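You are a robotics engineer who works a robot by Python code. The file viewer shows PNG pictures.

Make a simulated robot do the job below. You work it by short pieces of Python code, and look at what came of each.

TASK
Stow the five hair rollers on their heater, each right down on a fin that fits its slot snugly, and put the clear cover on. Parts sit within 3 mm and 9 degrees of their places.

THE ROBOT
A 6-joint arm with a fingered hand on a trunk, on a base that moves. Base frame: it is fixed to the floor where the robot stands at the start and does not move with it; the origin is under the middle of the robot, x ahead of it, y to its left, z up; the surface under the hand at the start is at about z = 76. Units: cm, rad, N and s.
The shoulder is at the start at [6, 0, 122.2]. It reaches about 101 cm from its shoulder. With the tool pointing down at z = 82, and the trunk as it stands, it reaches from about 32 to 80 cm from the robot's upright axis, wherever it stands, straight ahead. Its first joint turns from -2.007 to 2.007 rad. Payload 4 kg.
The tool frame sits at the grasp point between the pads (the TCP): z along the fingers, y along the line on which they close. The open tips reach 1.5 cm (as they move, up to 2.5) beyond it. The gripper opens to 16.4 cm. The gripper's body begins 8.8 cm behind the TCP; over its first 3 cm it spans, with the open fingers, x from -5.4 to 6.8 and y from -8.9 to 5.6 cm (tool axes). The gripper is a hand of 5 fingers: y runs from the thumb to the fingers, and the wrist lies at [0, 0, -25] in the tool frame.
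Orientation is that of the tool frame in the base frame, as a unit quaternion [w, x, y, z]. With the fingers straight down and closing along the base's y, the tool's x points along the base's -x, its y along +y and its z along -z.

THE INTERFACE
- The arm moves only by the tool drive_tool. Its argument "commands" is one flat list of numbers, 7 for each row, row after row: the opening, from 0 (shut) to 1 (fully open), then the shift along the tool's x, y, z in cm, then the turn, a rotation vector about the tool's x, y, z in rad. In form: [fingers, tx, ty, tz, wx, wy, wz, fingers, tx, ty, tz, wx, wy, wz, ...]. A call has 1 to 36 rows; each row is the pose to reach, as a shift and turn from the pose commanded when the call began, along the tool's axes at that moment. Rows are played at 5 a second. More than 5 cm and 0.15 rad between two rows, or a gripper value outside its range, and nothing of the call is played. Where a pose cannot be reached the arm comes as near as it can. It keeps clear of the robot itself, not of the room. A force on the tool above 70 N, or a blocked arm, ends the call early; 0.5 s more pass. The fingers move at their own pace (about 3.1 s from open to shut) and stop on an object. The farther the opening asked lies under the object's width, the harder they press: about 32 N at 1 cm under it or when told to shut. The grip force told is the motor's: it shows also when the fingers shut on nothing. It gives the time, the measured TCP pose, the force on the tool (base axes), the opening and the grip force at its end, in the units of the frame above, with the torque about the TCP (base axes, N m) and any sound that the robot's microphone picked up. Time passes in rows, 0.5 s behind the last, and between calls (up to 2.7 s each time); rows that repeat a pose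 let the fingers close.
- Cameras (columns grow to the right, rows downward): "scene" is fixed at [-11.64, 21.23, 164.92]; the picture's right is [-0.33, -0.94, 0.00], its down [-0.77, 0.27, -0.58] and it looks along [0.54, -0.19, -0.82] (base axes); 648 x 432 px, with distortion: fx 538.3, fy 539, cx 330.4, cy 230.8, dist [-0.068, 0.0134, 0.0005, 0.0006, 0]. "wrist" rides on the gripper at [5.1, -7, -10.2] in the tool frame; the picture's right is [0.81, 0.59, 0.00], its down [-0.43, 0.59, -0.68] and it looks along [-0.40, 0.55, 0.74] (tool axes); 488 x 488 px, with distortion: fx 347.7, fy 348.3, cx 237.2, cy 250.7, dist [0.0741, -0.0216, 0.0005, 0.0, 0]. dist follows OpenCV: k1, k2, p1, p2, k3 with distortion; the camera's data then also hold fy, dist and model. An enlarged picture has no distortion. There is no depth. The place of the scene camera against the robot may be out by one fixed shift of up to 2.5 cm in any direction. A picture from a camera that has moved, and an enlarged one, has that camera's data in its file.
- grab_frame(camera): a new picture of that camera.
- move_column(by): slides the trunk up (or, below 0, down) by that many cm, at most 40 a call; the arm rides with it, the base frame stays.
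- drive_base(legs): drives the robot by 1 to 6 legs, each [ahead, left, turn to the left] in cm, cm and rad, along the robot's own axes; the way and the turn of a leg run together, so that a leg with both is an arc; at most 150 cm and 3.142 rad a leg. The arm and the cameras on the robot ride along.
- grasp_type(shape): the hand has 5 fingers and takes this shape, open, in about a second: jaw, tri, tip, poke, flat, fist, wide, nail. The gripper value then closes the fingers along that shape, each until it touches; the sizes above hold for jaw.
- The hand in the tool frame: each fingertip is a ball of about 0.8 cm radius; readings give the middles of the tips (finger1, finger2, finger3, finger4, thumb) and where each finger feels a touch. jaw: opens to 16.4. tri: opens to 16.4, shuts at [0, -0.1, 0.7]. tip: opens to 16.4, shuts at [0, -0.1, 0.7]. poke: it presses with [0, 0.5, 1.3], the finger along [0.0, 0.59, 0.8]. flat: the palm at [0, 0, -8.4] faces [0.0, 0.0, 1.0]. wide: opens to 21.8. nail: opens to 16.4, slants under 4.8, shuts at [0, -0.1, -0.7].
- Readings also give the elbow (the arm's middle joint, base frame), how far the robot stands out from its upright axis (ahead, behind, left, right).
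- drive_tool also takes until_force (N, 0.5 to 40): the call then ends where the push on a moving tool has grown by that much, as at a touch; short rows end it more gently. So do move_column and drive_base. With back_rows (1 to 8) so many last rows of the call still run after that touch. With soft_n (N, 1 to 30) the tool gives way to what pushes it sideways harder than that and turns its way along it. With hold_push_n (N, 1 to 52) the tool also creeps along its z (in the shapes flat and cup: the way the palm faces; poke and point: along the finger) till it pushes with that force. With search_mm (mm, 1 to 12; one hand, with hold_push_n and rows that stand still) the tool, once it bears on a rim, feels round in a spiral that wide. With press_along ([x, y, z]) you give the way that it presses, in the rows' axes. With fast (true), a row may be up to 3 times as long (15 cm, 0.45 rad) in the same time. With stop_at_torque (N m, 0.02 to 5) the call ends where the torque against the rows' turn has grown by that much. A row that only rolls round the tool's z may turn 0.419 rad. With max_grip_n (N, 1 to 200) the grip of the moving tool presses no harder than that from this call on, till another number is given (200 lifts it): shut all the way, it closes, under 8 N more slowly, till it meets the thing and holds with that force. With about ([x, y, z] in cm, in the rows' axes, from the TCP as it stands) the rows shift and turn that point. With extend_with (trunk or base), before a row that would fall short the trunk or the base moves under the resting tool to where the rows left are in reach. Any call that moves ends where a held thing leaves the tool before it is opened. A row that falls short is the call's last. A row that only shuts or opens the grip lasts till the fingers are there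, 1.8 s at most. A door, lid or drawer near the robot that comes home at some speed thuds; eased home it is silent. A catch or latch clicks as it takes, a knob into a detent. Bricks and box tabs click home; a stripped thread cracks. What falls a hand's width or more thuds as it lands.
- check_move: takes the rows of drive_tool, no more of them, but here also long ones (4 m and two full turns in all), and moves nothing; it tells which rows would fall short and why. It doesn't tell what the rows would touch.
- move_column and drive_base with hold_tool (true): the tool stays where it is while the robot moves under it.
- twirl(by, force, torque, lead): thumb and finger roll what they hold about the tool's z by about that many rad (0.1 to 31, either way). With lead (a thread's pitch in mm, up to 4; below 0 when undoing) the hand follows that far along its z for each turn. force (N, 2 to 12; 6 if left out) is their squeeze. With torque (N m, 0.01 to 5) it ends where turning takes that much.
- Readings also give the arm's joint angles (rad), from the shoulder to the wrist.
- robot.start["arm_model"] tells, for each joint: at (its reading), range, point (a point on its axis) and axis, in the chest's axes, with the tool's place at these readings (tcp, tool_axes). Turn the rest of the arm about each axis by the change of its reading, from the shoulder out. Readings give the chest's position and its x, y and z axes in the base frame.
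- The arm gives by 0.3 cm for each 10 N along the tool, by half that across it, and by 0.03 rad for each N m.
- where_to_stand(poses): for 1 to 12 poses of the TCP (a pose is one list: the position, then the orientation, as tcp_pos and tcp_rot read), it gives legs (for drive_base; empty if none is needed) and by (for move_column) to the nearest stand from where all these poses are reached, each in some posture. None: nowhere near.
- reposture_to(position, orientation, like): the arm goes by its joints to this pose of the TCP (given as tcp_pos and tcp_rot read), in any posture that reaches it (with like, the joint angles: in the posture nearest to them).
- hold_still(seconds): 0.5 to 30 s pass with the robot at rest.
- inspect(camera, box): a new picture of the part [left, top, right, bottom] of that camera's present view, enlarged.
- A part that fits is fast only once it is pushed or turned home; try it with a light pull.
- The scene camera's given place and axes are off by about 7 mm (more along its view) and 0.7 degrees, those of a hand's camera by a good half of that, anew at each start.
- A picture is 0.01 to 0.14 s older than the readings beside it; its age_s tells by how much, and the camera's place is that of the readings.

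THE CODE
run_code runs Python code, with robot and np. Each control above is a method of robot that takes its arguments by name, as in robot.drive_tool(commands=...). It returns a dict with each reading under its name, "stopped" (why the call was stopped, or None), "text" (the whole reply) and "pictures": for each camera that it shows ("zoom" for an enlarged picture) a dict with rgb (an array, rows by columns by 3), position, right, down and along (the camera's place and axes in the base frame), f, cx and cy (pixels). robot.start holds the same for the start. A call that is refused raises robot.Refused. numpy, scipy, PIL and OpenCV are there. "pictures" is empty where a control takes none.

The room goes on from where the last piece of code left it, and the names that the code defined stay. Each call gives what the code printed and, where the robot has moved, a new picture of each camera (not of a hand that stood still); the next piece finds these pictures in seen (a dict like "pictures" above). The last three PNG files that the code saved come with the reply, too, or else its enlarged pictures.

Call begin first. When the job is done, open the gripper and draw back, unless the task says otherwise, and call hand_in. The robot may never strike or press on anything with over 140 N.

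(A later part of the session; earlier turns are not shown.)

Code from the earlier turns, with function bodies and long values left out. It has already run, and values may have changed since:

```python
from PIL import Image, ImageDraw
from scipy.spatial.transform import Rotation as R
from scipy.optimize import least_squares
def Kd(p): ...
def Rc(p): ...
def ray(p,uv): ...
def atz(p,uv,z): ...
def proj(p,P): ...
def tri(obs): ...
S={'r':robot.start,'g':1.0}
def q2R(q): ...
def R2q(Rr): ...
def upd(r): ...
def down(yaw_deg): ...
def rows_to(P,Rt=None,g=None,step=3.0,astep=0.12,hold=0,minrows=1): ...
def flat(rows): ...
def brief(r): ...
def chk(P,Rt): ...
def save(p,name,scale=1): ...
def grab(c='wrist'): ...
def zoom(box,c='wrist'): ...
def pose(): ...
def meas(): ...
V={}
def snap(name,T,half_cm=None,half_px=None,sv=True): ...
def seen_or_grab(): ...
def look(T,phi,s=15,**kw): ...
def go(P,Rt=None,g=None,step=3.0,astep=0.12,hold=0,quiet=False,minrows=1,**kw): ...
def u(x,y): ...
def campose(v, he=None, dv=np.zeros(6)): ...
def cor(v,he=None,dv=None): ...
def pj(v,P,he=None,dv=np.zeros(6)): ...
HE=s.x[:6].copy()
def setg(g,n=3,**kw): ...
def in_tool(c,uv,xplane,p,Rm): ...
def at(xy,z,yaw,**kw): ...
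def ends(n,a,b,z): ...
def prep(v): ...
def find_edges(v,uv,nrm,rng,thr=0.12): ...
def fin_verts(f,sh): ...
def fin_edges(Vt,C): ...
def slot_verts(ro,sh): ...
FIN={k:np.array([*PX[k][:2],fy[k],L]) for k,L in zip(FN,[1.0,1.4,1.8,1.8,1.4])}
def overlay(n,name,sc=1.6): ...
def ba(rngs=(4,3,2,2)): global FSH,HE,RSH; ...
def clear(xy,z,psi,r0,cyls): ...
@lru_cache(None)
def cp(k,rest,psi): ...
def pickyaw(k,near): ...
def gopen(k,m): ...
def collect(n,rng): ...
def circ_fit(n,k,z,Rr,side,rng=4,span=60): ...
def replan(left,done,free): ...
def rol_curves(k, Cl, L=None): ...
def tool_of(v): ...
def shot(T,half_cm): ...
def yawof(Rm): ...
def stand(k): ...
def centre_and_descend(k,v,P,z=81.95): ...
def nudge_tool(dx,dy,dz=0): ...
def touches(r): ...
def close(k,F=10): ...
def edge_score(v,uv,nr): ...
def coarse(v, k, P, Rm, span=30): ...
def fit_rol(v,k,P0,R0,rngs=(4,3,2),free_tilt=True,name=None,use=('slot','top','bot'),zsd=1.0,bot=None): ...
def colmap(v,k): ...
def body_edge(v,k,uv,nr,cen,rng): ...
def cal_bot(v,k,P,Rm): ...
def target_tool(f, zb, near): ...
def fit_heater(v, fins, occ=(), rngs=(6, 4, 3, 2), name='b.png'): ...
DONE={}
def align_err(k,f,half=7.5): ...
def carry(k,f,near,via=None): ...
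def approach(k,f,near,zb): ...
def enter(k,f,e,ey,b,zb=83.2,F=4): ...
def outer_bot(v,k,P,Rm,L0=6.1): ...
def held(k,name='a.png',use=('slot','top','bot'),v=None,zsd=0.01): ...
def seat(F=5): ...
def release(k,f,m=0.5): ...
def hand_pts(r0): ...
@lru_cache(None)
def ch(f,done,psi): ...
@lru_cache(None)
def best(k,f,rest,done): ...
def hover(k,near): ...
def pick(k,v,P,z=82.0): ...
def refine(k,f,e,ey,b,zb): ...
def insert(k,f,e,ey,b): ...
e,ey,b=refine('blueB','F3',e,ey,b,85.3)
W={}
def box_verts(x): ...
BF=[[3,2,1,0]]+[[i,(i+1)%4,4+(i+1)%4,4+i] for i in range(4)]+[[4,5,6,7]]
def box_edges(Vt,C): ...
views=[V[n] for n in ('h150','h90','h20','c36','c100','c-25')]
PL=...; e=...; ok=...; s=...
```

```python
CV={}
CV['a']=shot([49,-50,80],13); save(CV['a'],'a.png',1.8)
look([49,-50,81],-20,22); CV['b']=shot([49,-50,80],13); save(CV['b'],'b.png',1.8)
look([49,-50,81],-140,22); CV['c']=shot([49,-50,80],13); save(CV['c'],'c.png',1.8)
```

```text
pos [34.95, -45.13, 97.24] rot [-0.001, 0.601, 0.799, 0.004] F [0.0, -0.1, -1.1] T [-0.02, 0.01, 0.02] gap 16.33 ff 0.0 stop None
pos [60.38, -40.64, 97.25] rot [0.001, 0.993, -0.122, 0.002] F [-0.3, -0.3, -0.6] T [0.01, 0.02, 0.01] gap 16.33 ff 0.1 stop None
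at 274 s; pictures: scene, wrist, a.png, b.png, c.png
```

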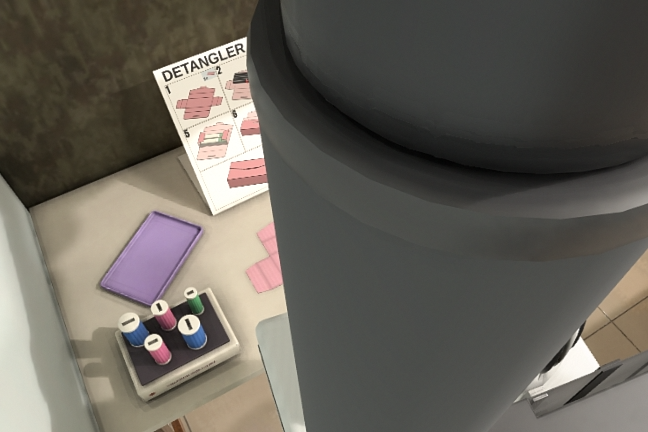

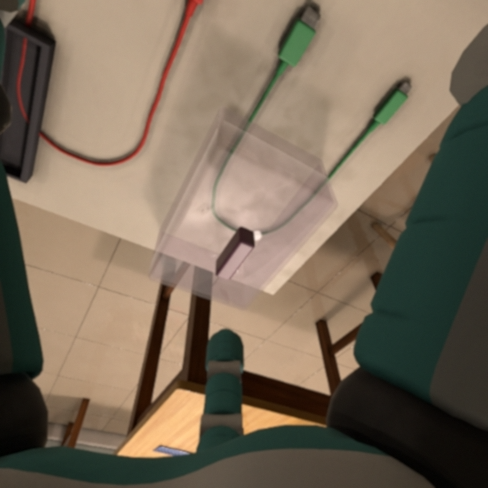

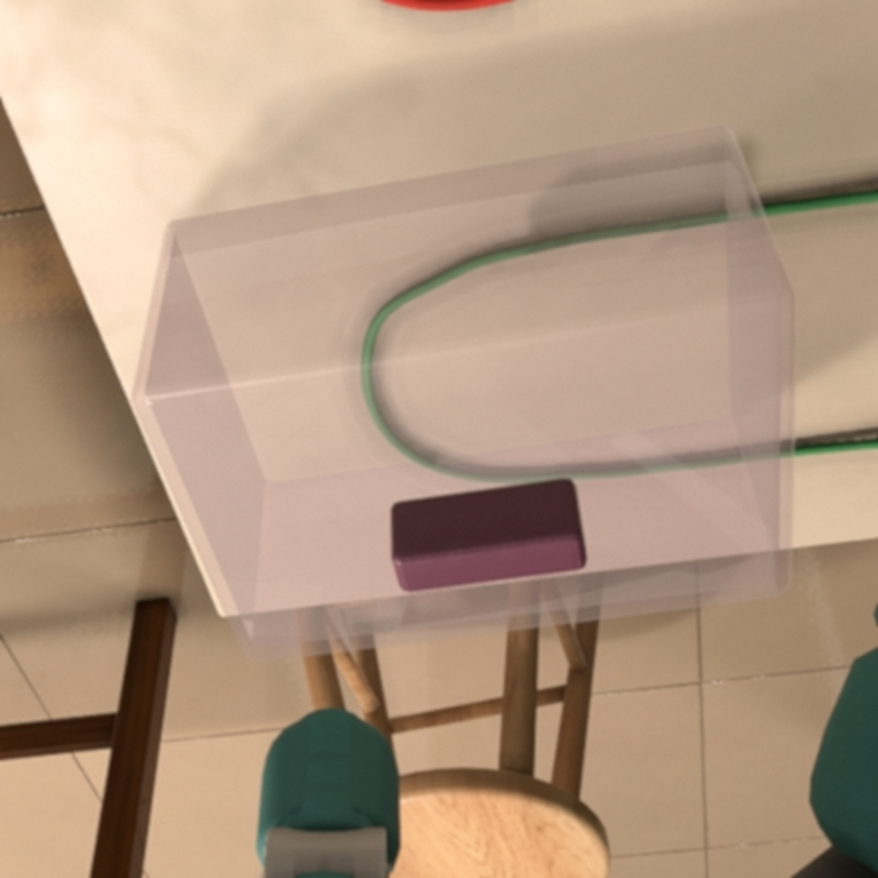

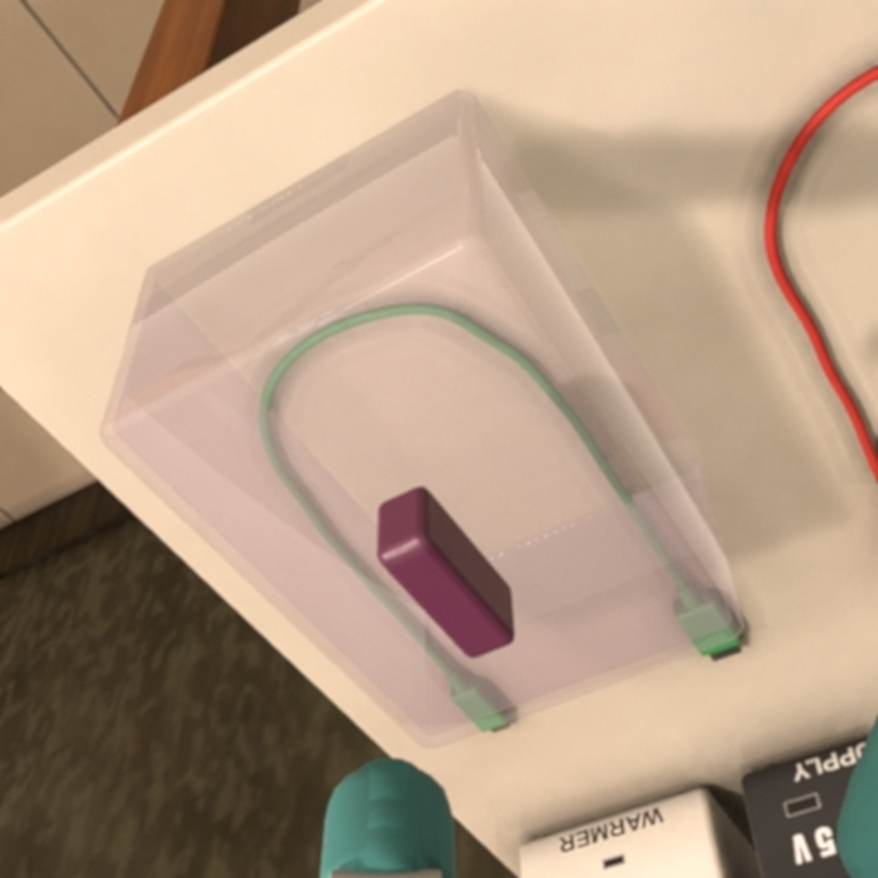

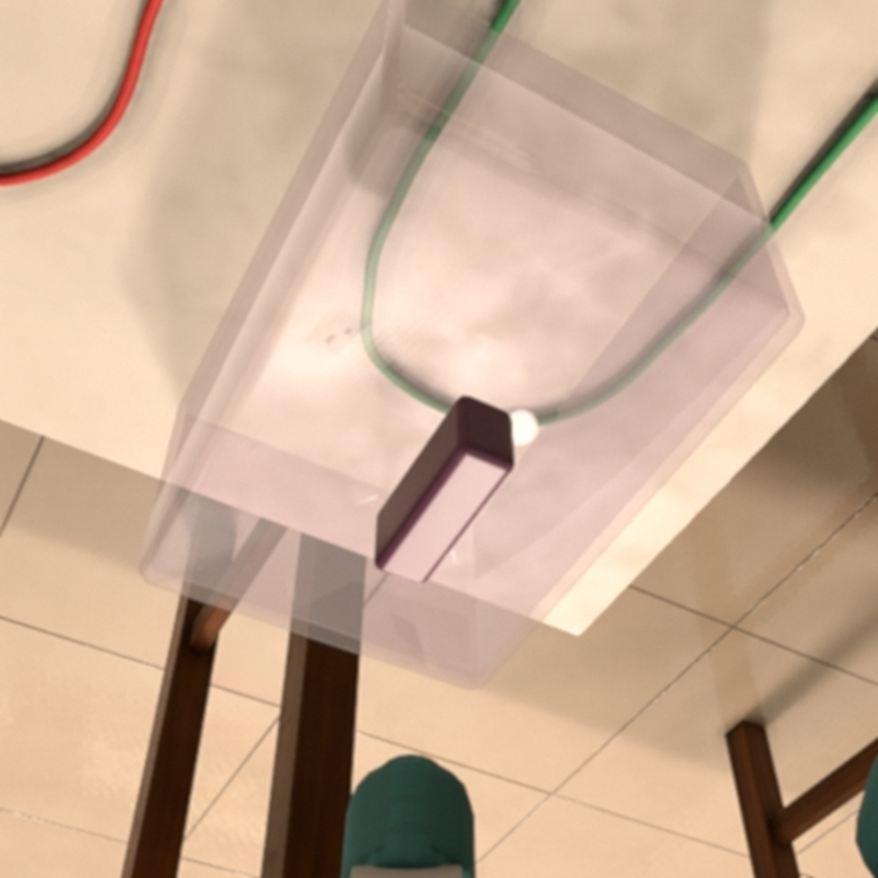

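```python
def u8(x,y): return np.array([(x+.5)/1.8-.5,(y+.5)/1.8-.5])
cc=lambda v:dict(cor(v),dist=np.zeros(5))
CP={'b-+':{'a':(172,222),'b':(465,90),'c':(180,400)},'b++':{'a':(733,127),'c':(397,-15)},
 't-+':{'a':(137,400),'b':(472,243),'c':(140,573)},'t++':{'a':(793,297),'b':(745,632)},'t--':{'a':(252,660),'b':(102,433),'c':(478,689)},'t+-':{'a':(790,593),'b':(430,748),'c':(804,320)},
 'h-+':{'a':(392,560),'b':(422,538),'c':(377,567)},'h++':{'a':(582,538),'b':(515,640),'c':(466,447)},'h--':{'a':(403,592),'b':(378,560),'c':(424,583)},'h+-':{'a':(587,567),'b':(472,658),'c':(514,465)},
 'hb-+':{'a':(393,504),'b':(424,486)},'hb++':{'a':(573,478),'c':(463,396)}}
CX={}
for k,d in CP.items():
    CX[k],e=tri([(cc(CV[n]),u8(*uv)) for n,uv in d.items()]); print(k,CX[k],e)
```

```text
b-+ [ 41.714 -45.805  75.166] [array([ 0.6, -2.1]), array([ 2.6, -1.3]), array([2.8, 3. ])]
b++ [ 57.447 -42.395  75.782] [array([-1. ,  1.6]), array([-0.6, -2. ])]
t-+ [ 41.689 -45.87   82.979] [array([ 0.5, -1.7]), array([ 2.9, -1.6]), array([2.8, 2.9])]
t++ [ 57.463 -42.527  83.053] [array([-0.4, -0.7]), array([-0.2,  0.6])]
t-- [ 43.883 -56.759  82.947] [array([-1. , -0.6]), array([1.2, 0. ]), array([1.3, 0.7])]
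t+- [ 59.715 -53.383  83.06 ] [array([-1.4, -0.1]), array([ 1.3, -0.3]), array([2. , 0.4])]
h-+ [ 48.156 -49.499  85.184] [array([ 0.6, -0.5]), array([ 1.3, -1.4]), array([1.3, 1.9])]
h++ [ 52.883 -48.505  85.245] [array([-1. , -1.4]), array([0.6, 0.7]), array([1.2, 0.8])]
h-- [ 48.477 -50.817  85.198] [array([0.8, 0.1]), array([ 1.5, -1.9]), array([1.3, 1.8])]
h+- [ 53.175 -49.805  85.195] [array([-0.8,  0.4]), array([ 1.5, -0.8]), array([1.7, 0.6])]
hb-+ [ 48.188 -49.501  83.259] [array([0.3, 0.5]), array([ 0.2, -0.5])]
hb++ [ 52.89  -48.364  83.358] [array([-0.1,  0.3]), array([-0.1, -0.3])]
at 274 s; pictures: none, as the robot has not moved
```

```python
# cover frame: origin at the centre of its top face, x along the handle. G: hx,hy,height,r, handle hx,hy,height,r
G=np.array([8.15,5.7,7.5,0.2,2.5,0.75,2.1,0.15])
def rbox(hx,hy,z0,z1,r_): return box_verts([0,0,0,hx-r_,hy-r_,z0,z1])
def cover_parts(G): return [(rbox(G[0],G[1],-G[2]+G[3],-G[3],G[3]),G[3]),(rbox(G[4],G[5],G[7],G[6]-G[7],G[7]),G[7])]
def cover_obs(v,P,Rm,G,rng,parts=(0,1),thr=(0.07,0.3),usemask=True):
    dv=v.get('dv',np.zeros(6)); C=campose(v,HE,dv)[0]; Cl=Rm.inv().apply(C-P); ob=[]
    for pi,(Vt,r_) in enumerate(cover_parts(G)):
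        if pi not in parts: continue
        cen=pj(v,P+Rm.apply(Vt.mean(0)),HE,dv)[0]
        for e,cn in box_edges(Vt,Cl):
            if cn!=1: continue
            m=int(np.clip(np.linalg.norm(Vt[e[0]]-Vt[e[1]])*(2.5 if pi==0 else 5),4,30)); ts=np.linspace(.06,.94,m)[:,None]
            X=P+Rm.apply(Vt[e[0]]*(1-ts)+Vt[e[1]]*ts); dep=(X-C)@campose(v,HE,dv)[1][:,2]
            if dep.min()<1: continue
            uv=pj(v,X,HE,dv); d=uv[-1]-uv[0]; d/=np.linalg.norm(d); n_=np.array([-d[1],d[0]]); n_*=np.sign((uv[0]-cen)@n_); nr=np.tile(n_,(m,1))
            q,ok=find_edges(v,uv+nr*(r_*v['f']/dep)[:,None],nr,rng,thr[pi])
            if ok.any(): ob.append((pi,e,ts[ok],q[ok],nr[ok]))
    return ob
def cover_res(v,ob,P,Rm,G,dv):
    C,M=campose(v,HE,dv); pr=cover_parts(G); o=[]
    for pi,e,ts,q,nr in ob:
        Vt,r_=pr[pi]; X=P+Rm.apply(Vt[e[0]]*(1-ts)+Vt[e[1]]*ts); o.append(((pj(v,X,HE,dv)-q)*nr).sum(1)+r_*v['f']/((X-C)@M[:,2]))
    return np.concatenate(o)
def rob(rr,sc_): return np.sign(rr)*np.sqrt(2*sc_**2*np.log1p(rr**2/sc_**2/2))
def cover_draw(v,P,Rm,name,ob=(),sc=1.8,G_=None):
    g=G if G_ is None else G_; dv=v.get('dv',np.zeros(6)); im=Image.fromarray(np.asarray(v['rgb']).astype(np.uint8)); im=im.resize((int(im.width*sc),int(im.height*sc)),Image.LANCZOS); d=ImageDraw.Draw(im)
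    C,M=campose(v,HE,dv)
    for Vt in (box_verts([0,0,0,g[0],g[1],-g[2],0]),box_verts([0,0,0,g[4],g[5],0,g[6]])):
        for e,cn in box_edges(Vt,Rm.inv().apply(C-P)):
            X=P+Rm.apply(Vt[list(e)])
            if ((X-C)@M[:,2]).min()>0.5: d.line([tuple((a+.5)*sc-.5) for a in pj(v,X,HE,dv)],fill=(255,0,0) if cn else (0,0,255))
    for o in ob:
        for a in o[3]: a=(a+.5)*sc-.5; d.ellipse([a[0]-1,a[1]-1,a[0]+1,a[1]+1],fill=(255,255,0))
    im.save(name)
CPp=np.array([50.68,-49.63,83.15]); CR=R.from_euler('z',12,degrees=True)
for v in CV.values(): v['dv']=np.zeros(6)
G0=G.copy()
for rng in (6,4,3,2):
    obs={n:cover_obs(v,CPp,CR,G,rng) for n,v in CV.items()}
    def res(x):
        o=[(x[6:14]-G0)/np.array([1,1,1,.08,1,1,1,.05])]
        for i,(n,v) in enumerate(CV.items()):
            dv=x[14+6*i:20+6*i]; o+=[dv[:3]/0.08,dv[3:]/0.002,rob(cover_res(v,obs[n],CPp+x[:3],R.from_rotvec(x[3:6])*CR,x[6:14],dv),max(.7,rng/3))]
        return np.concatenate(o)
    s=least_squares(res,np.r_[np.zeros(6),G,np.concatenate([v['dv'] for v in CV.values()])],x_scale='jac')
    CPp=CPp+s.x[:3]; CR=R.from_rotvec(s.x[3:6])*CR; G=s.x[6:14].copy()
    for i,v in enumerate(CV.values()): v['dv']=s.x[14+6*i:20+6*i].copy()
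print(CPp,yawof(CR),CR.apply([0,0,1]),G,np.median(abs(s.fun)),[v['dv'] for v in CV.values()])
for n,v in CV.items(): cover_draw(v,CPp,CR,n+'.png',obs[n])
```

```text
[ 50.581 -49.633  83.247] 11.751971289460117 [-0.    -0.003  1.   ] [8.231 5.71  7.959 0.297 2.455 0.755 2.037 0.165] 0.23203688422872276 [array([-0.017, -0.01 ,  0.034,  0.   ,  0.001, -0.002]), array([ 0.004,  0.021, -0.097,  0.001, -0.   ,  0.001]), array([ 0.013, -0.012,  0.063, -0.001,  0.001,  0.001])]
at 274 s; pictures: a.png, b.png, c.png
```

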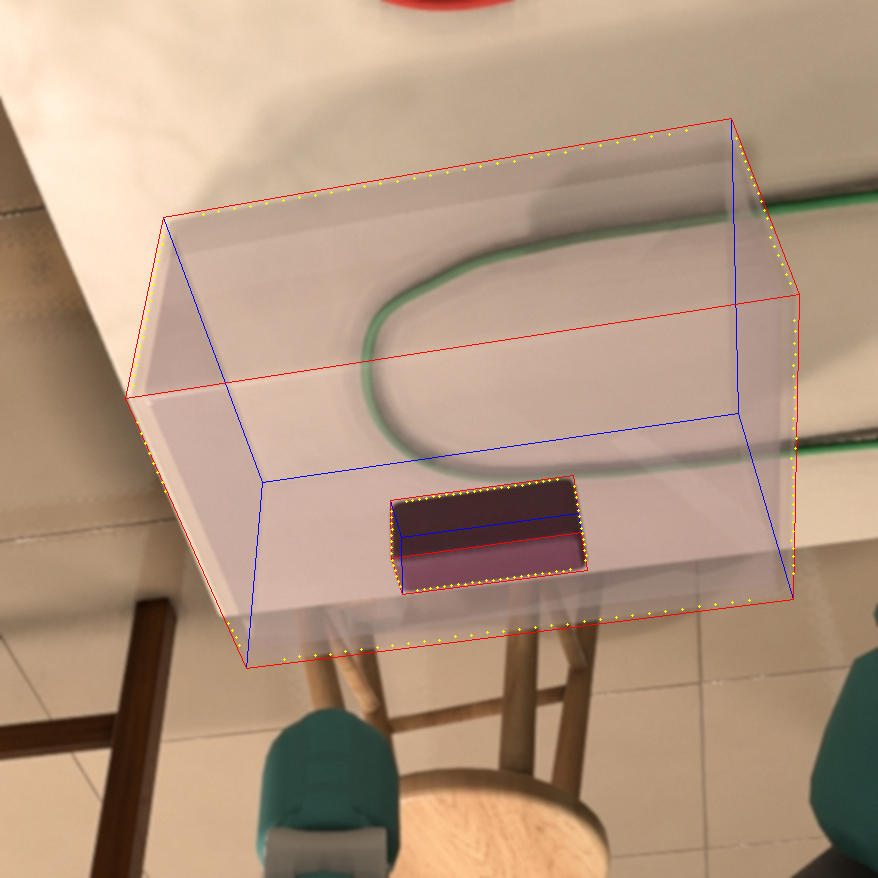

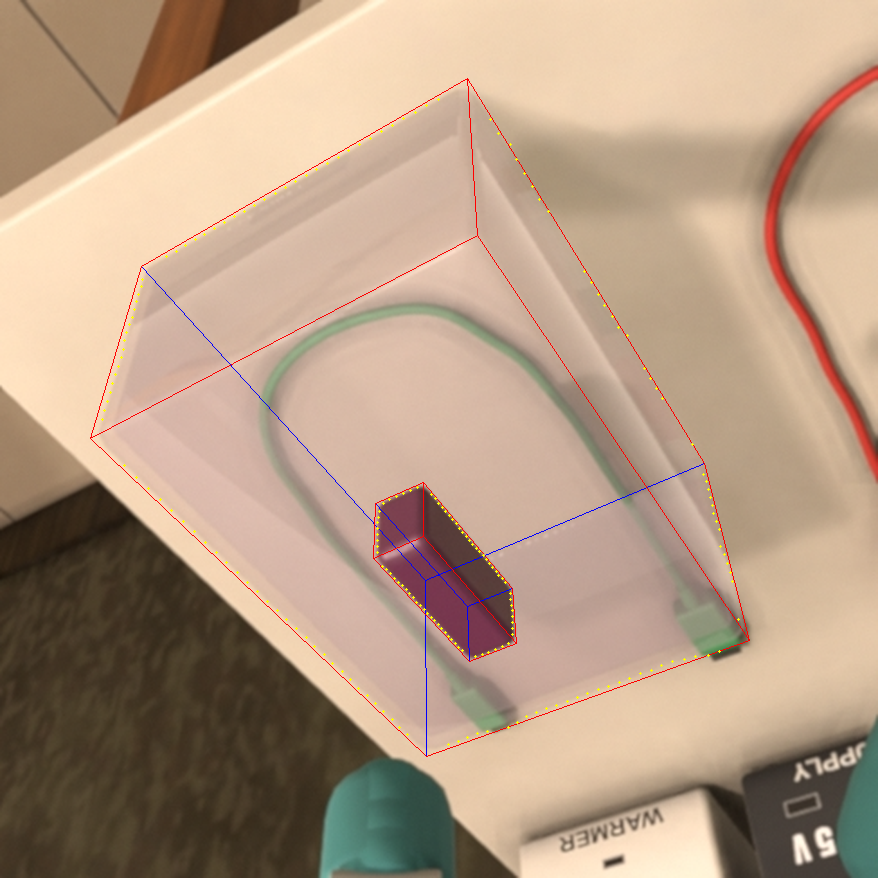

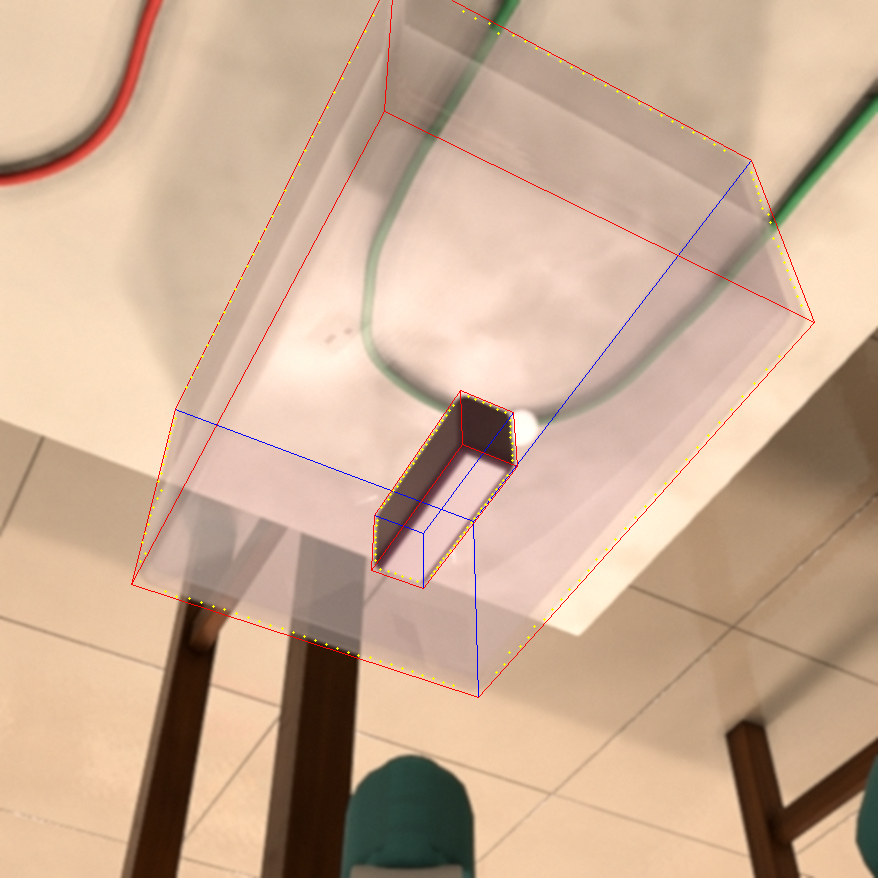

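```python
go([52,-45,97],down(-100),quiet=True)
psi=yawof(CR)
go([*CPp[:2],95],down(psi),g=0.22,quiet=True); setg(0.22,5)
r=at(CPp[:2],88,psi); print(r['joint angles'],r['fingertips'])
def fit_cover(v,P0,R0,rngs=(10,6,3,2),sd=(0.5,0.5,0.05,0.003,0.003,0.05),name='a.png',parts=(0,1),mask=True):
    x=np.zeros(6); v.pop('lg',None); prep(v); dv=v.get('dv',np.zeros(6)); T=lambda x:(P0+x[:3],R.from_rotvec(x[3:])*R0)
    for rng in rngs:
        ob=cover_obs(v,*T(x),G,rng,parts)
        s=least_squares(lambda x:np.r_[x/np.array(sd),rob(cover_res(v,ob,*T(x),G,dv),max(.7,rng/3))/1.5],x,x_scale='jac'); x=s.x
    print(' cover fit n',[sum(len(o[2]) for o in ob if o[0]==p_) for p_ in (0,1)],'med',np.median(abs(cover_res(v,ob,*T(x),G,dv))).round(2),'sd',np.sqrt(np.diag(np.linalg.inv(s.jac.T@s.jac))))
    if name: cover_draw(v,*T(x),name,ob)
    return T(x)
def wide():
    z=dict(zoom([40,0,460,420])); return z
v=wide(); P,Rm=fit_cover(v,CPp,CR); tp,tR=tool_of(v); print(P,yawof(Rm),'tool',tp,'in tool',tR.inv().apply(P-tp))
```

```text
pos [50.49, -49.8, 87.9] rot [0.003, -0.103, 0.995, 0.002] F [-0.8, 0.5, -0.7] T [0.01, 0.0, -0.01] gap 3.58 ff 0.0 stop None
[0.845, 1.072, 0.0, 1.183, 0.009, 0.885, -2.627] [[11.24, -3.59, -1.14], [1.67, 2.1, 0.73], [-1.46, 2.1, 0.67], [-11.13, -3.54, -0.87], [-0.02, -2.68, 0.63]]
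 cover fit n [73, 64] med 0.39 sd [0.011 0.014 0.02  0.002 0.002 0.003]
[ 50.681 -49.656  83.279] 12.404357606695172 tool [ 50.665 -49.92   87.967] in tool [-0.048  0.24   4.688]
at 284 s; pictures: scene, wrist, a.png
```

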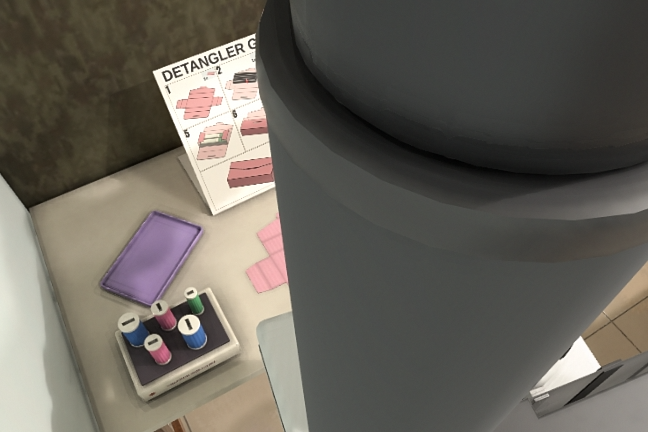

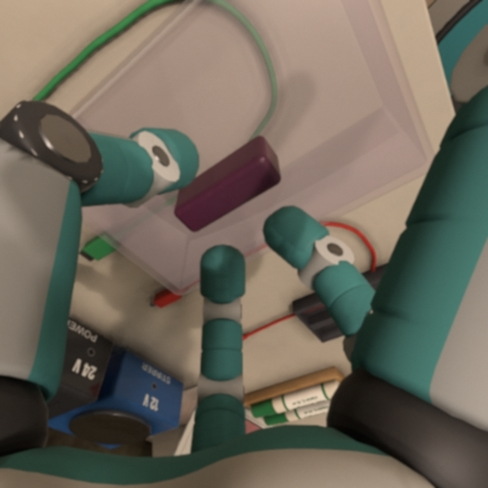

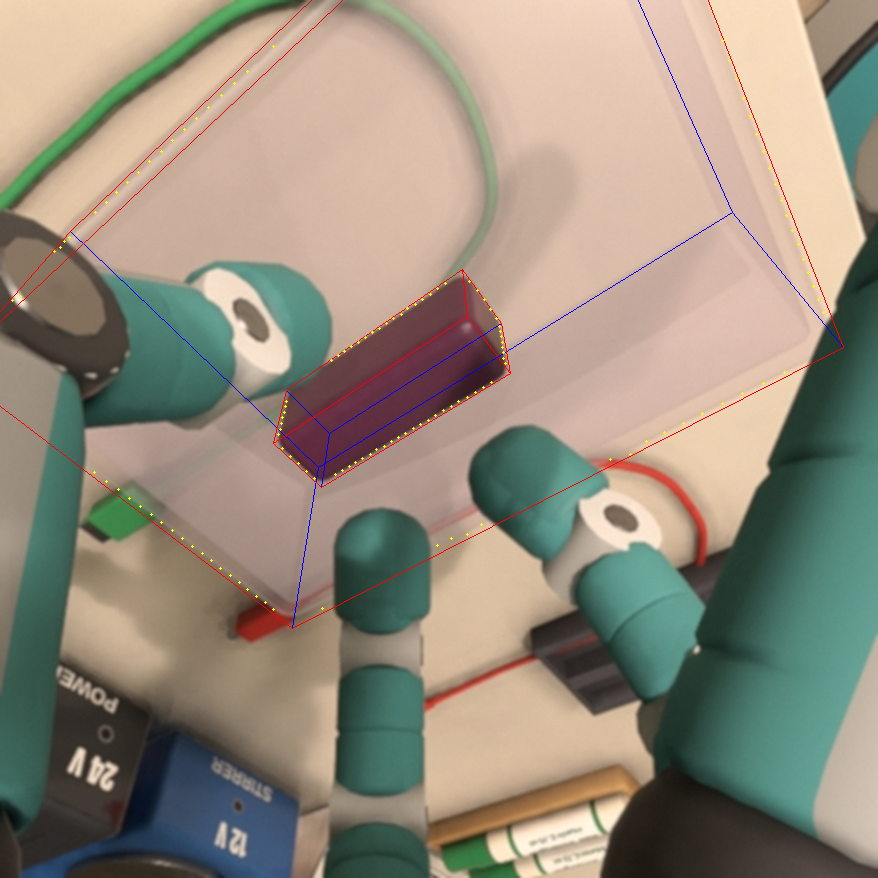

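```python
t=tR.inv().apply(P-tp); p,Rc_=pose(); R2=R.from_euler('z',12.1-yawof(tR*down(0).inv()),degrees=True)*Rc_
P2=p+Rc_.apply([t[0],t[1]+0.1,0]); zo=p[2]-(tp[2]+meas()[0][2])/2
go(P2,R2,hold=2,quiet=True)
r=go([P2[0],P2[1],85.05+zo],R2,step=0.6,hold=3,until_force=4)
assert not r['stopped']
vc0=wide(); P,Rm=fit_cover(vc0,CPp,CR,name='b.png'); tp,tR=tool_of(vc0); print(P,yawof(Rm),'tool',tp,'in tool',tR.inv().apply(P-tp))
t_pre=tR.inv().apply(P-tp); R_pre=tR.inv()*Rm
rows=[[g,0,0,0,0,0,0] for g in np.linspace(0.22,0.02,8)]+[[0,0,0,0,0,0,0]]*4
S['g']=0; r=upd(robot.drive_tool(commands=flat(rows),max_grip_n=20)); brief(r); print(r['fingertips']); touches(r)
```

```text
pos [50.65, -49.51, 85.15] rot [0.003, -0.107, 0.994, 0.002] F [-0.2, -0.3, 1.6] T [-0.03, 0.01, 0.0] gap 3.59 ff 0.1 stop None
 cover fit n [65, 54] med 0.28 sd [0.009 0.012 0.017 0.002 0.002 0.003]
[ 50.551 -49.572  83.424] 11.547717569472045 tool [ 50.578 -49.519  85.314] in tool [ 0.048 -0.05   1.889]
pos [50.64, -49.48, 85.1] rot [0.003, -0.107, 0.994, 0.002] F [0.1, 0.3, -0.1] T [-0.01, 0.02, -0.03] gap 2.72 ff 19.5 stop None
[[9.07, -2.89, 0.56], [0.88, 1.16, 0.31], [-0.91, 1.25, 0.41], [-9.99, -3.25, 0.0], [0.01, -1.42, 0.31]]
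['mean force: [-0.02, 0.15, 0.13]', 'touch: [-, [0.91, 0.62, 0.29], [-0.86, 0.72, 0.3], -, [-0.09, -0.87, 0.3]]']
at 289 s; pictures: scene, wrist, b.png
```

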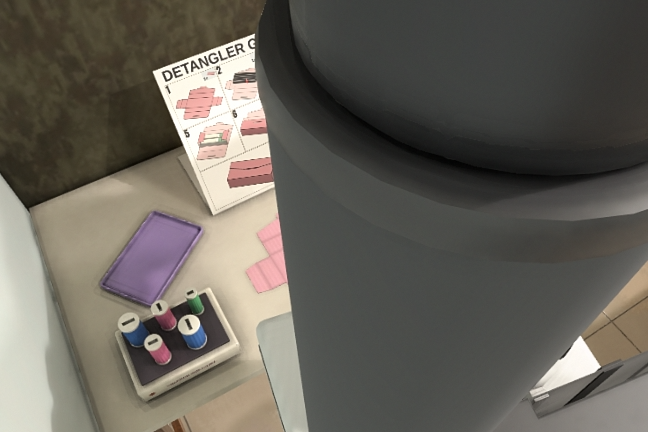

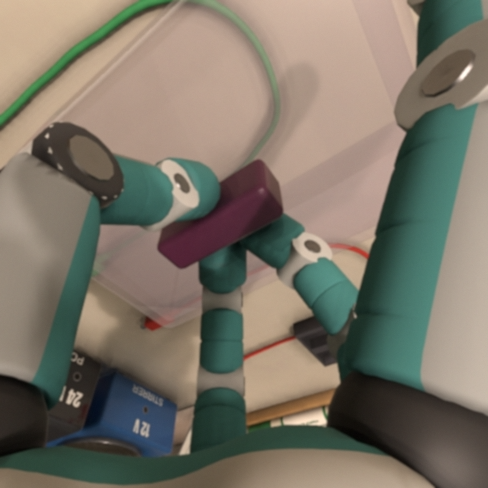

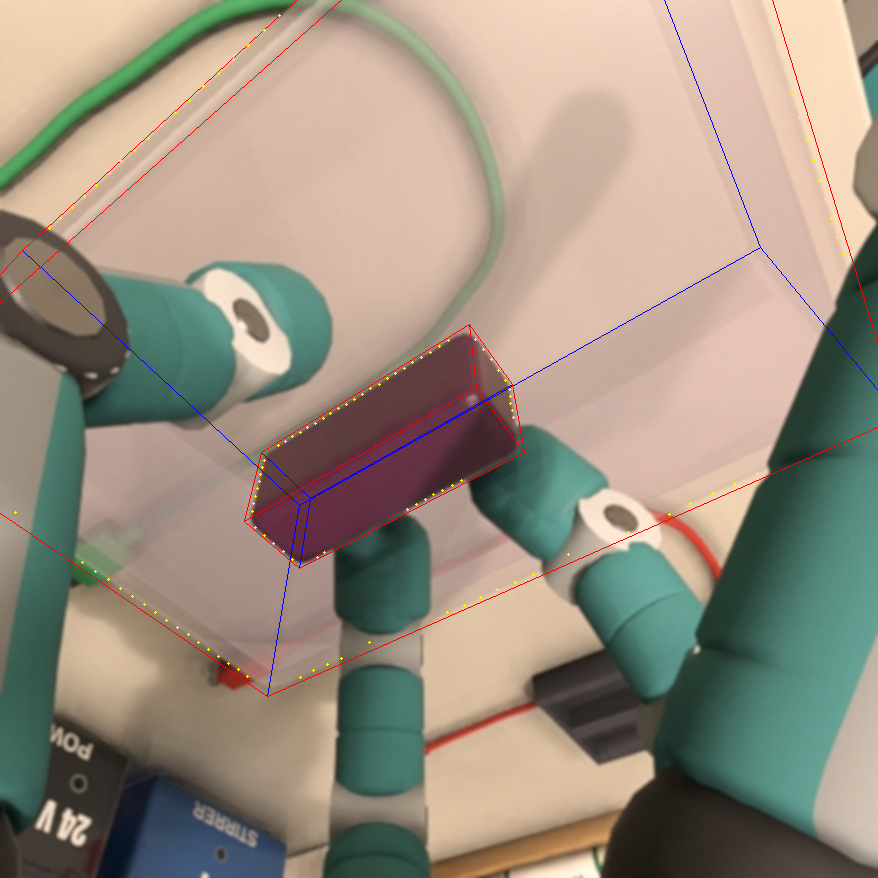

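```python
r=setg(0.16,6); print(r['fingertips'])
p,Rm=pose(); r=go(p+[0,0,-0.33],Rm,step=0.11,hold=3,until_force=4); touches(r)
vc0=wide(); P,Rm=fit_cover(vc0,CPp,CR,name='b.png'); tp,tR=tool_of(vc0); t_pre=tR.inv().apply(P-tp); R_pre=tR.inv()*Rm; print('in tool',t_pre,yawof(Rm))
rows=[[g,0,0,0,0,0,0] for g in np.linspace(0.16,0.02,6)]+[[0,0,0,0,0,0,0]]*4
S['g']=0; r=upd(robot.drive_tool(commands=flat(rows),max_grip_n=20)); brief(r); print(r['fingertips']); touches(r); zgrip=r['tcp_pos'][2]
p,Rm=pose(); r=go(p+[0,0,3],Rm,step=0.4,hold=4); touches(r)
```

```text
[[11.19, -3.69, -1.02], [1.22, 1.64, 0.6], [-1.22, 1.73, 0.7], [-10.8, -3.49, -0.61], [0.05, -2.05, 0.71]]
pos [50.7, -49.48, 85.14] rot [0.003, -0.107, 0.994, 0.002] F [-0.2, 0.0, 2.3] T [-0.04, 0.02, 0.0] gap 2.66 ff 0.3 stop stopped in row 3: the force on the tool changed by as much as was asked; the commanded pose now lies on the row's line, as far along as the tool got
['touch: [-, -, -, -, [0.27, -2.23, 1.68]]']
 cover fit n [52, 47] med 0.43 sd [0.012 0.017 0.023 0.002 0.002 0.004]
in tool [ 0.09  -0.25   1.878] 12.227466265757927
pos [50.62, -49.5, 85.12] rot [0.003, -0.107, 0.994, 0.002] F [-0.6, 0.8, -0.3] T [0.0, 0.0, -0.01] gap 2.2 ff 19.6 stop None
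[[9.61, -3.09, 0.25], [0.92, 1.15, 0.54], [-0.78, 1.17, 0.4], [-8.94, -2.92, 0.43], [-0.08, -1.39, 0.42]]
['mean force: [-0.01, -0.13, 0.33]', 'touch: [-, [0.82, 0.67, 0.45], [-0.83, 0.73, 0.38], -, [-0.01, -0.92, 0.39]]']
pos [50.58, -49.54, 88.13] rot [0.003, -0.107, 0.994, 0.002] F [0.6, -0.5, -1.3] T [-0.01, -0.02, -0.01] gap 2.17 ff 20.2 stop None
['mean force: [-0.06, -0.07, -1.92]', 'touch: [-, [0.84, 0.67, 0.39], [-0.93, 0.57, 0.45], -, [0.01, -0.94, 0.51]]']
at 297 s; pictures: scene, wrist, b.png
```

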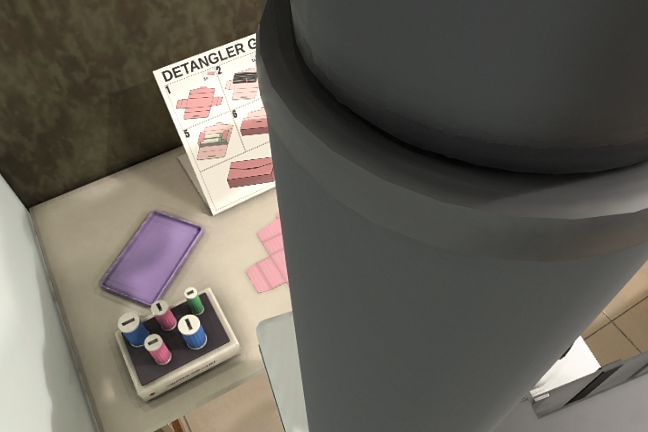

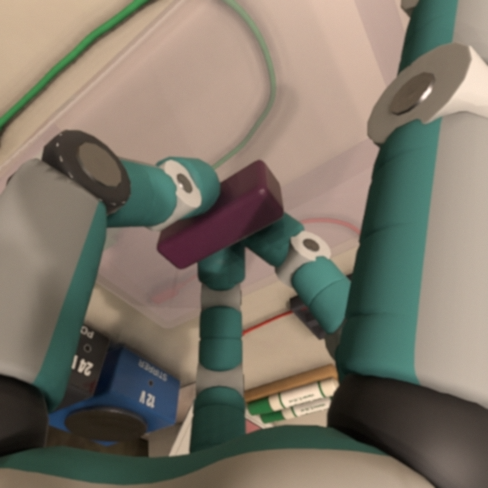

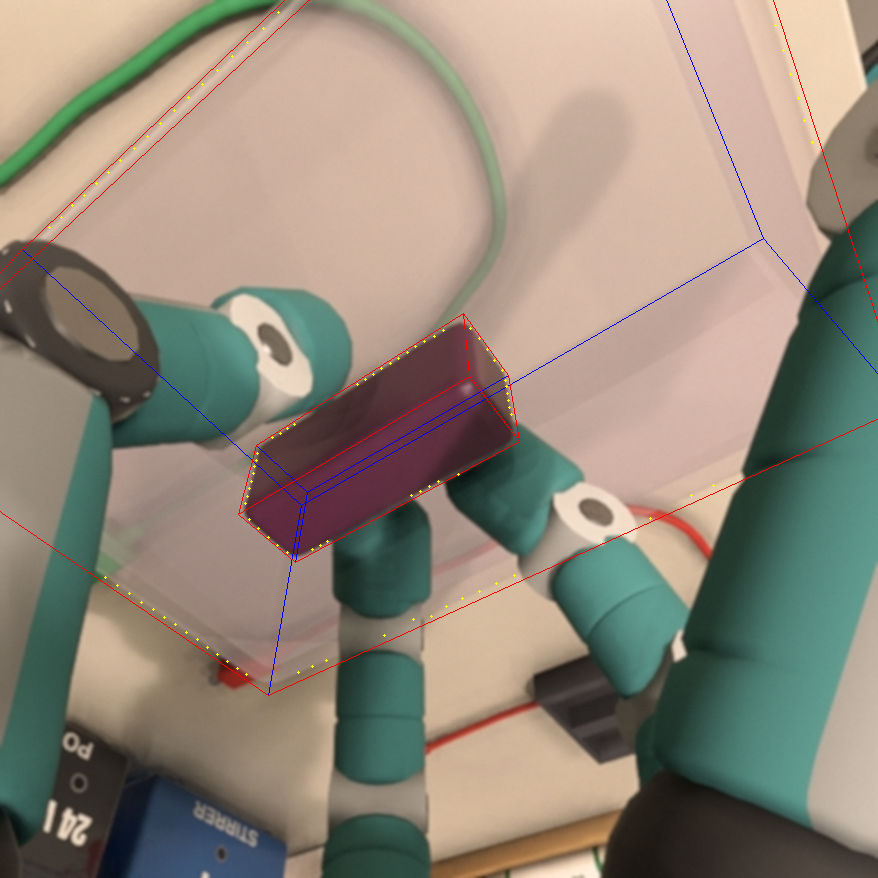

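```python
v=wide(); tp,tR=tool_of(v); P,Rm=fit_cover(v,tp+tR.apply(t_pre),tR*R_pre,sd=(0.4,0.4,0.1,0.05,0.05,0.05),name='b.png'); print('in tool',tR.inv().apply(P-tp),yawof(Rm),Rm.apply([0,0,1]))
p,Rm=pose(); r=go([p[0],p[1],100],Rm,step=1.5,hold=4); touches(r)
v=wide(); tp,tR=tool_of(v); P,Rm=fit_cover(v,tp+tR.apply(t_pre),tR*R_pre,sd=(0.4,0.4,0.1,0.05,0.05,0.05),name='a.png'); print('in tool',tR.inv().apply(P-tp),yawof(Rm),Rm.apply([0,0,1]))
HC=(tR.inv().apply(P-tp),tR.inv()*Rm)
```

```text
cover fit n [47, 32] med 0.25 sd [0.015 0.022 0.032 0.003 0.004 0.004]
in tool [ 0.014 -0.207  1.865] 11.544949270166217 [ 0.002 -0.013  1.   ]
pos [50.59, -49.47, 100.12] rot [0.003, -0.107, 0.994, 0.002] F [-0.1, 0.7, -1.0] T [0.01, -0.02, 0.02] gap 2.13 ff 19.8 stop None
['mean force: [-0.02, 0.27, -1.45]', 'touch: [-, [0.91, 0.54, 0.45], [-0.88, 0.61, 0.51], -, [-0.01, -1.0, 0.5]]']
 cover fit n [48, 32] med 0.21 sd [0.012 0.018 0.025 0.003 0.004 0.004]
in tool [ 0.013 -0.227  1.858] 11.749634367173844 [-0.    -0.014  1.   ]
at 300 s; pictures: scene, wrist, b.png, a.png
```

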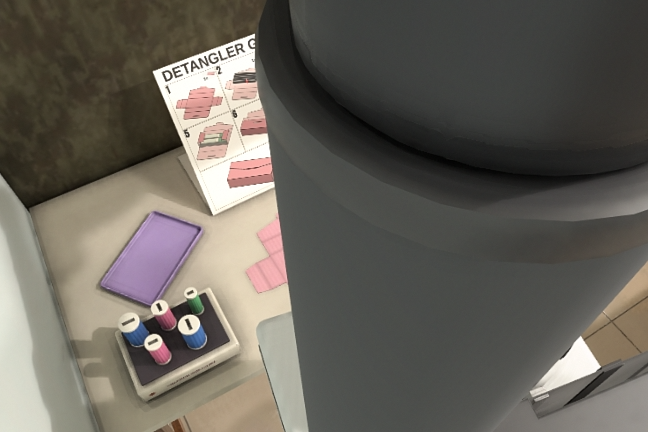

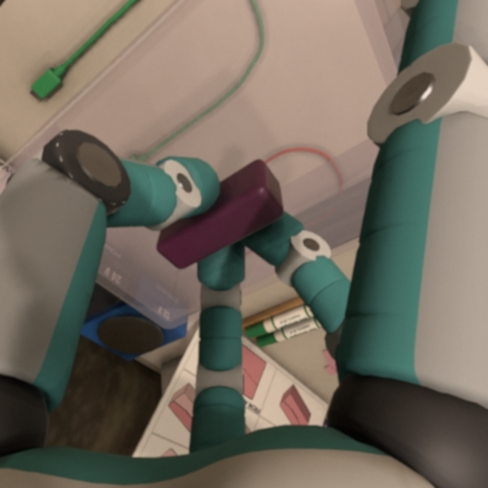

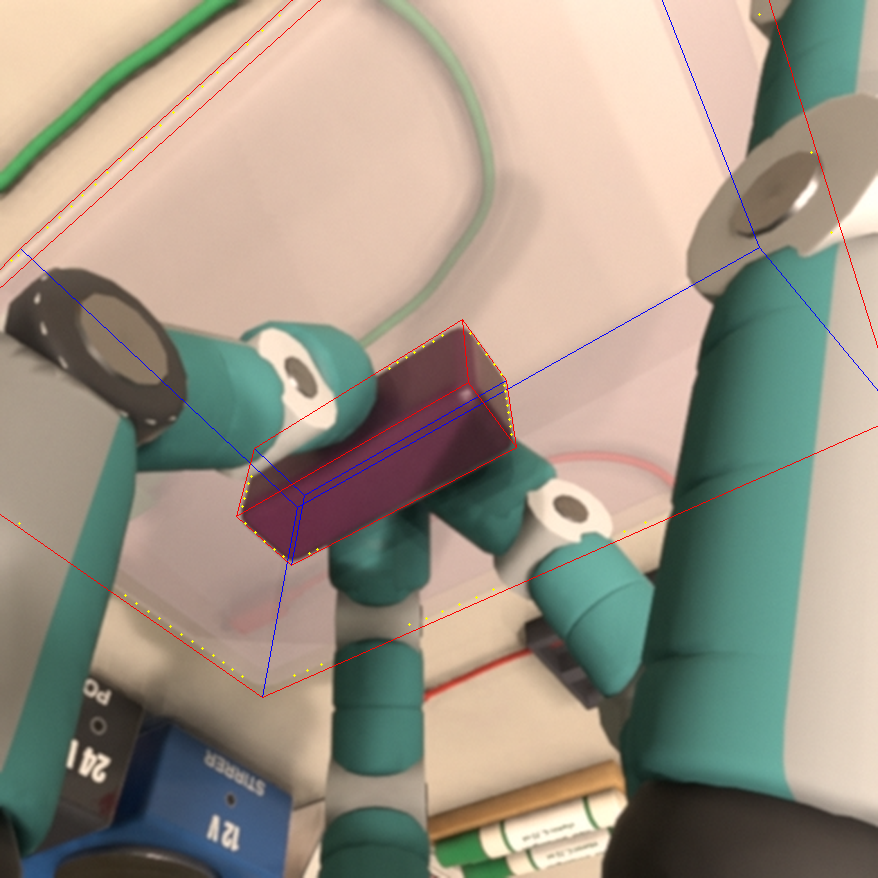

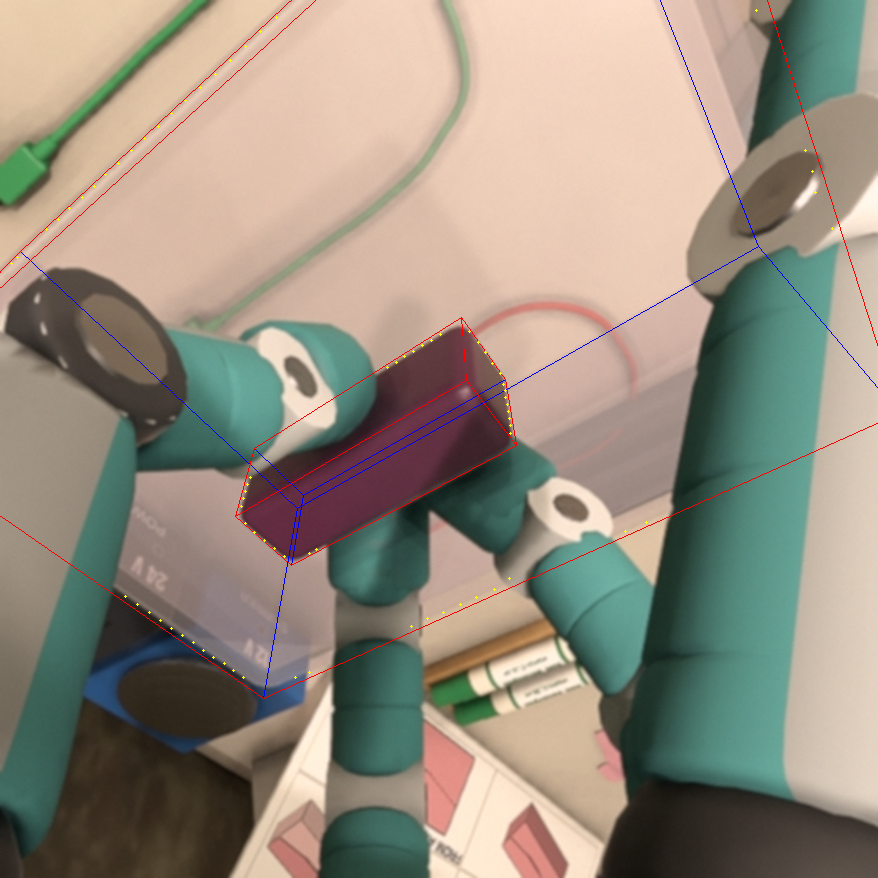

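```python
CH=7.5
def cover_target(zrim):
    t,Rl=HC; Rt=R.from_euler('z',PL[2]+np.pi/2)*Rl.inv()
    return np.array([PL[0],PL[1],zrim+CH])-Rt.apply(t),Rt
path=[([49,-22,100],36),([47,3,100],62),([41,24,100],88)]
for P_,ps in path: r=go(P_,down(ps),step=2.0,astep=0.08,quiet=True); print(r['joint angles'],r['finger_gap'])
P_,Rt=cover_target(89.5); r=go(P_,Rt,step=1.5,astep=0.06,hold=4); touches(r)
def hand_cover(name='a.png',sd=(0.3,0.3,0.05,0.03,0.03,0.03)):
    global HC
    v=wide(); tp,tR=tool_of(v); P,Rm=fit_cover(v,tp+tR.apply(HC[0]),tR*HC[1],sd=sd,name=name,rngs=(6,4,3,2))
    HC=(tR.inv().apply(P-tp),tR.inv()*Rm); print(' in tool',HC[0],'yaw',yawof(Rm),'axis',Rm.apply([0,0,1]),'rim centre',P+Rm.apply([0,0,-CH])); return v
v=hand_cover()
zs=zoom([90,230,270,420],'scene'); save(zs,'b.png',1.4)
```

```text
[0.473, 0.429, 0.0, 1.984, 0.0, 0.724, -2.674] 2.1
[-0.072, 0.279, 0.0, 2.22, 0.005, 0.641, -2.585] 2.15
[-0.602, 0.307, 0.0, 2.175, 0.0, 0.658, -2.505] 2.14
pos [33.41, 34.19, 98.89] rot [-0.005, 0.774, -0.633, 0.002] F [0.7, -0.2, -1.5] T [0.0, -0.01, 0.0] gap 2.24 ff 19.9 stop None
['mean force: [-0.08, 0.02, -1.81]', 'touch: [-, [0.85, 0.56, 0.48], [-0.91, 0.61, 0.38], -, [0.04, -0.99, 0.34]]']
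 cover fit n [47, 34] med 0.37 sd [0.018 0.012 0.027 0.004 0.003 0.004]
 in tool [ 0.034 -0.24   1.829] yaw 101.20741486452425 axis [0.012 0.01  1.   ] rim centre [33.69  34.215 89.518]
at 314 s; pictures: scene, wrist, a.png, b.png
```

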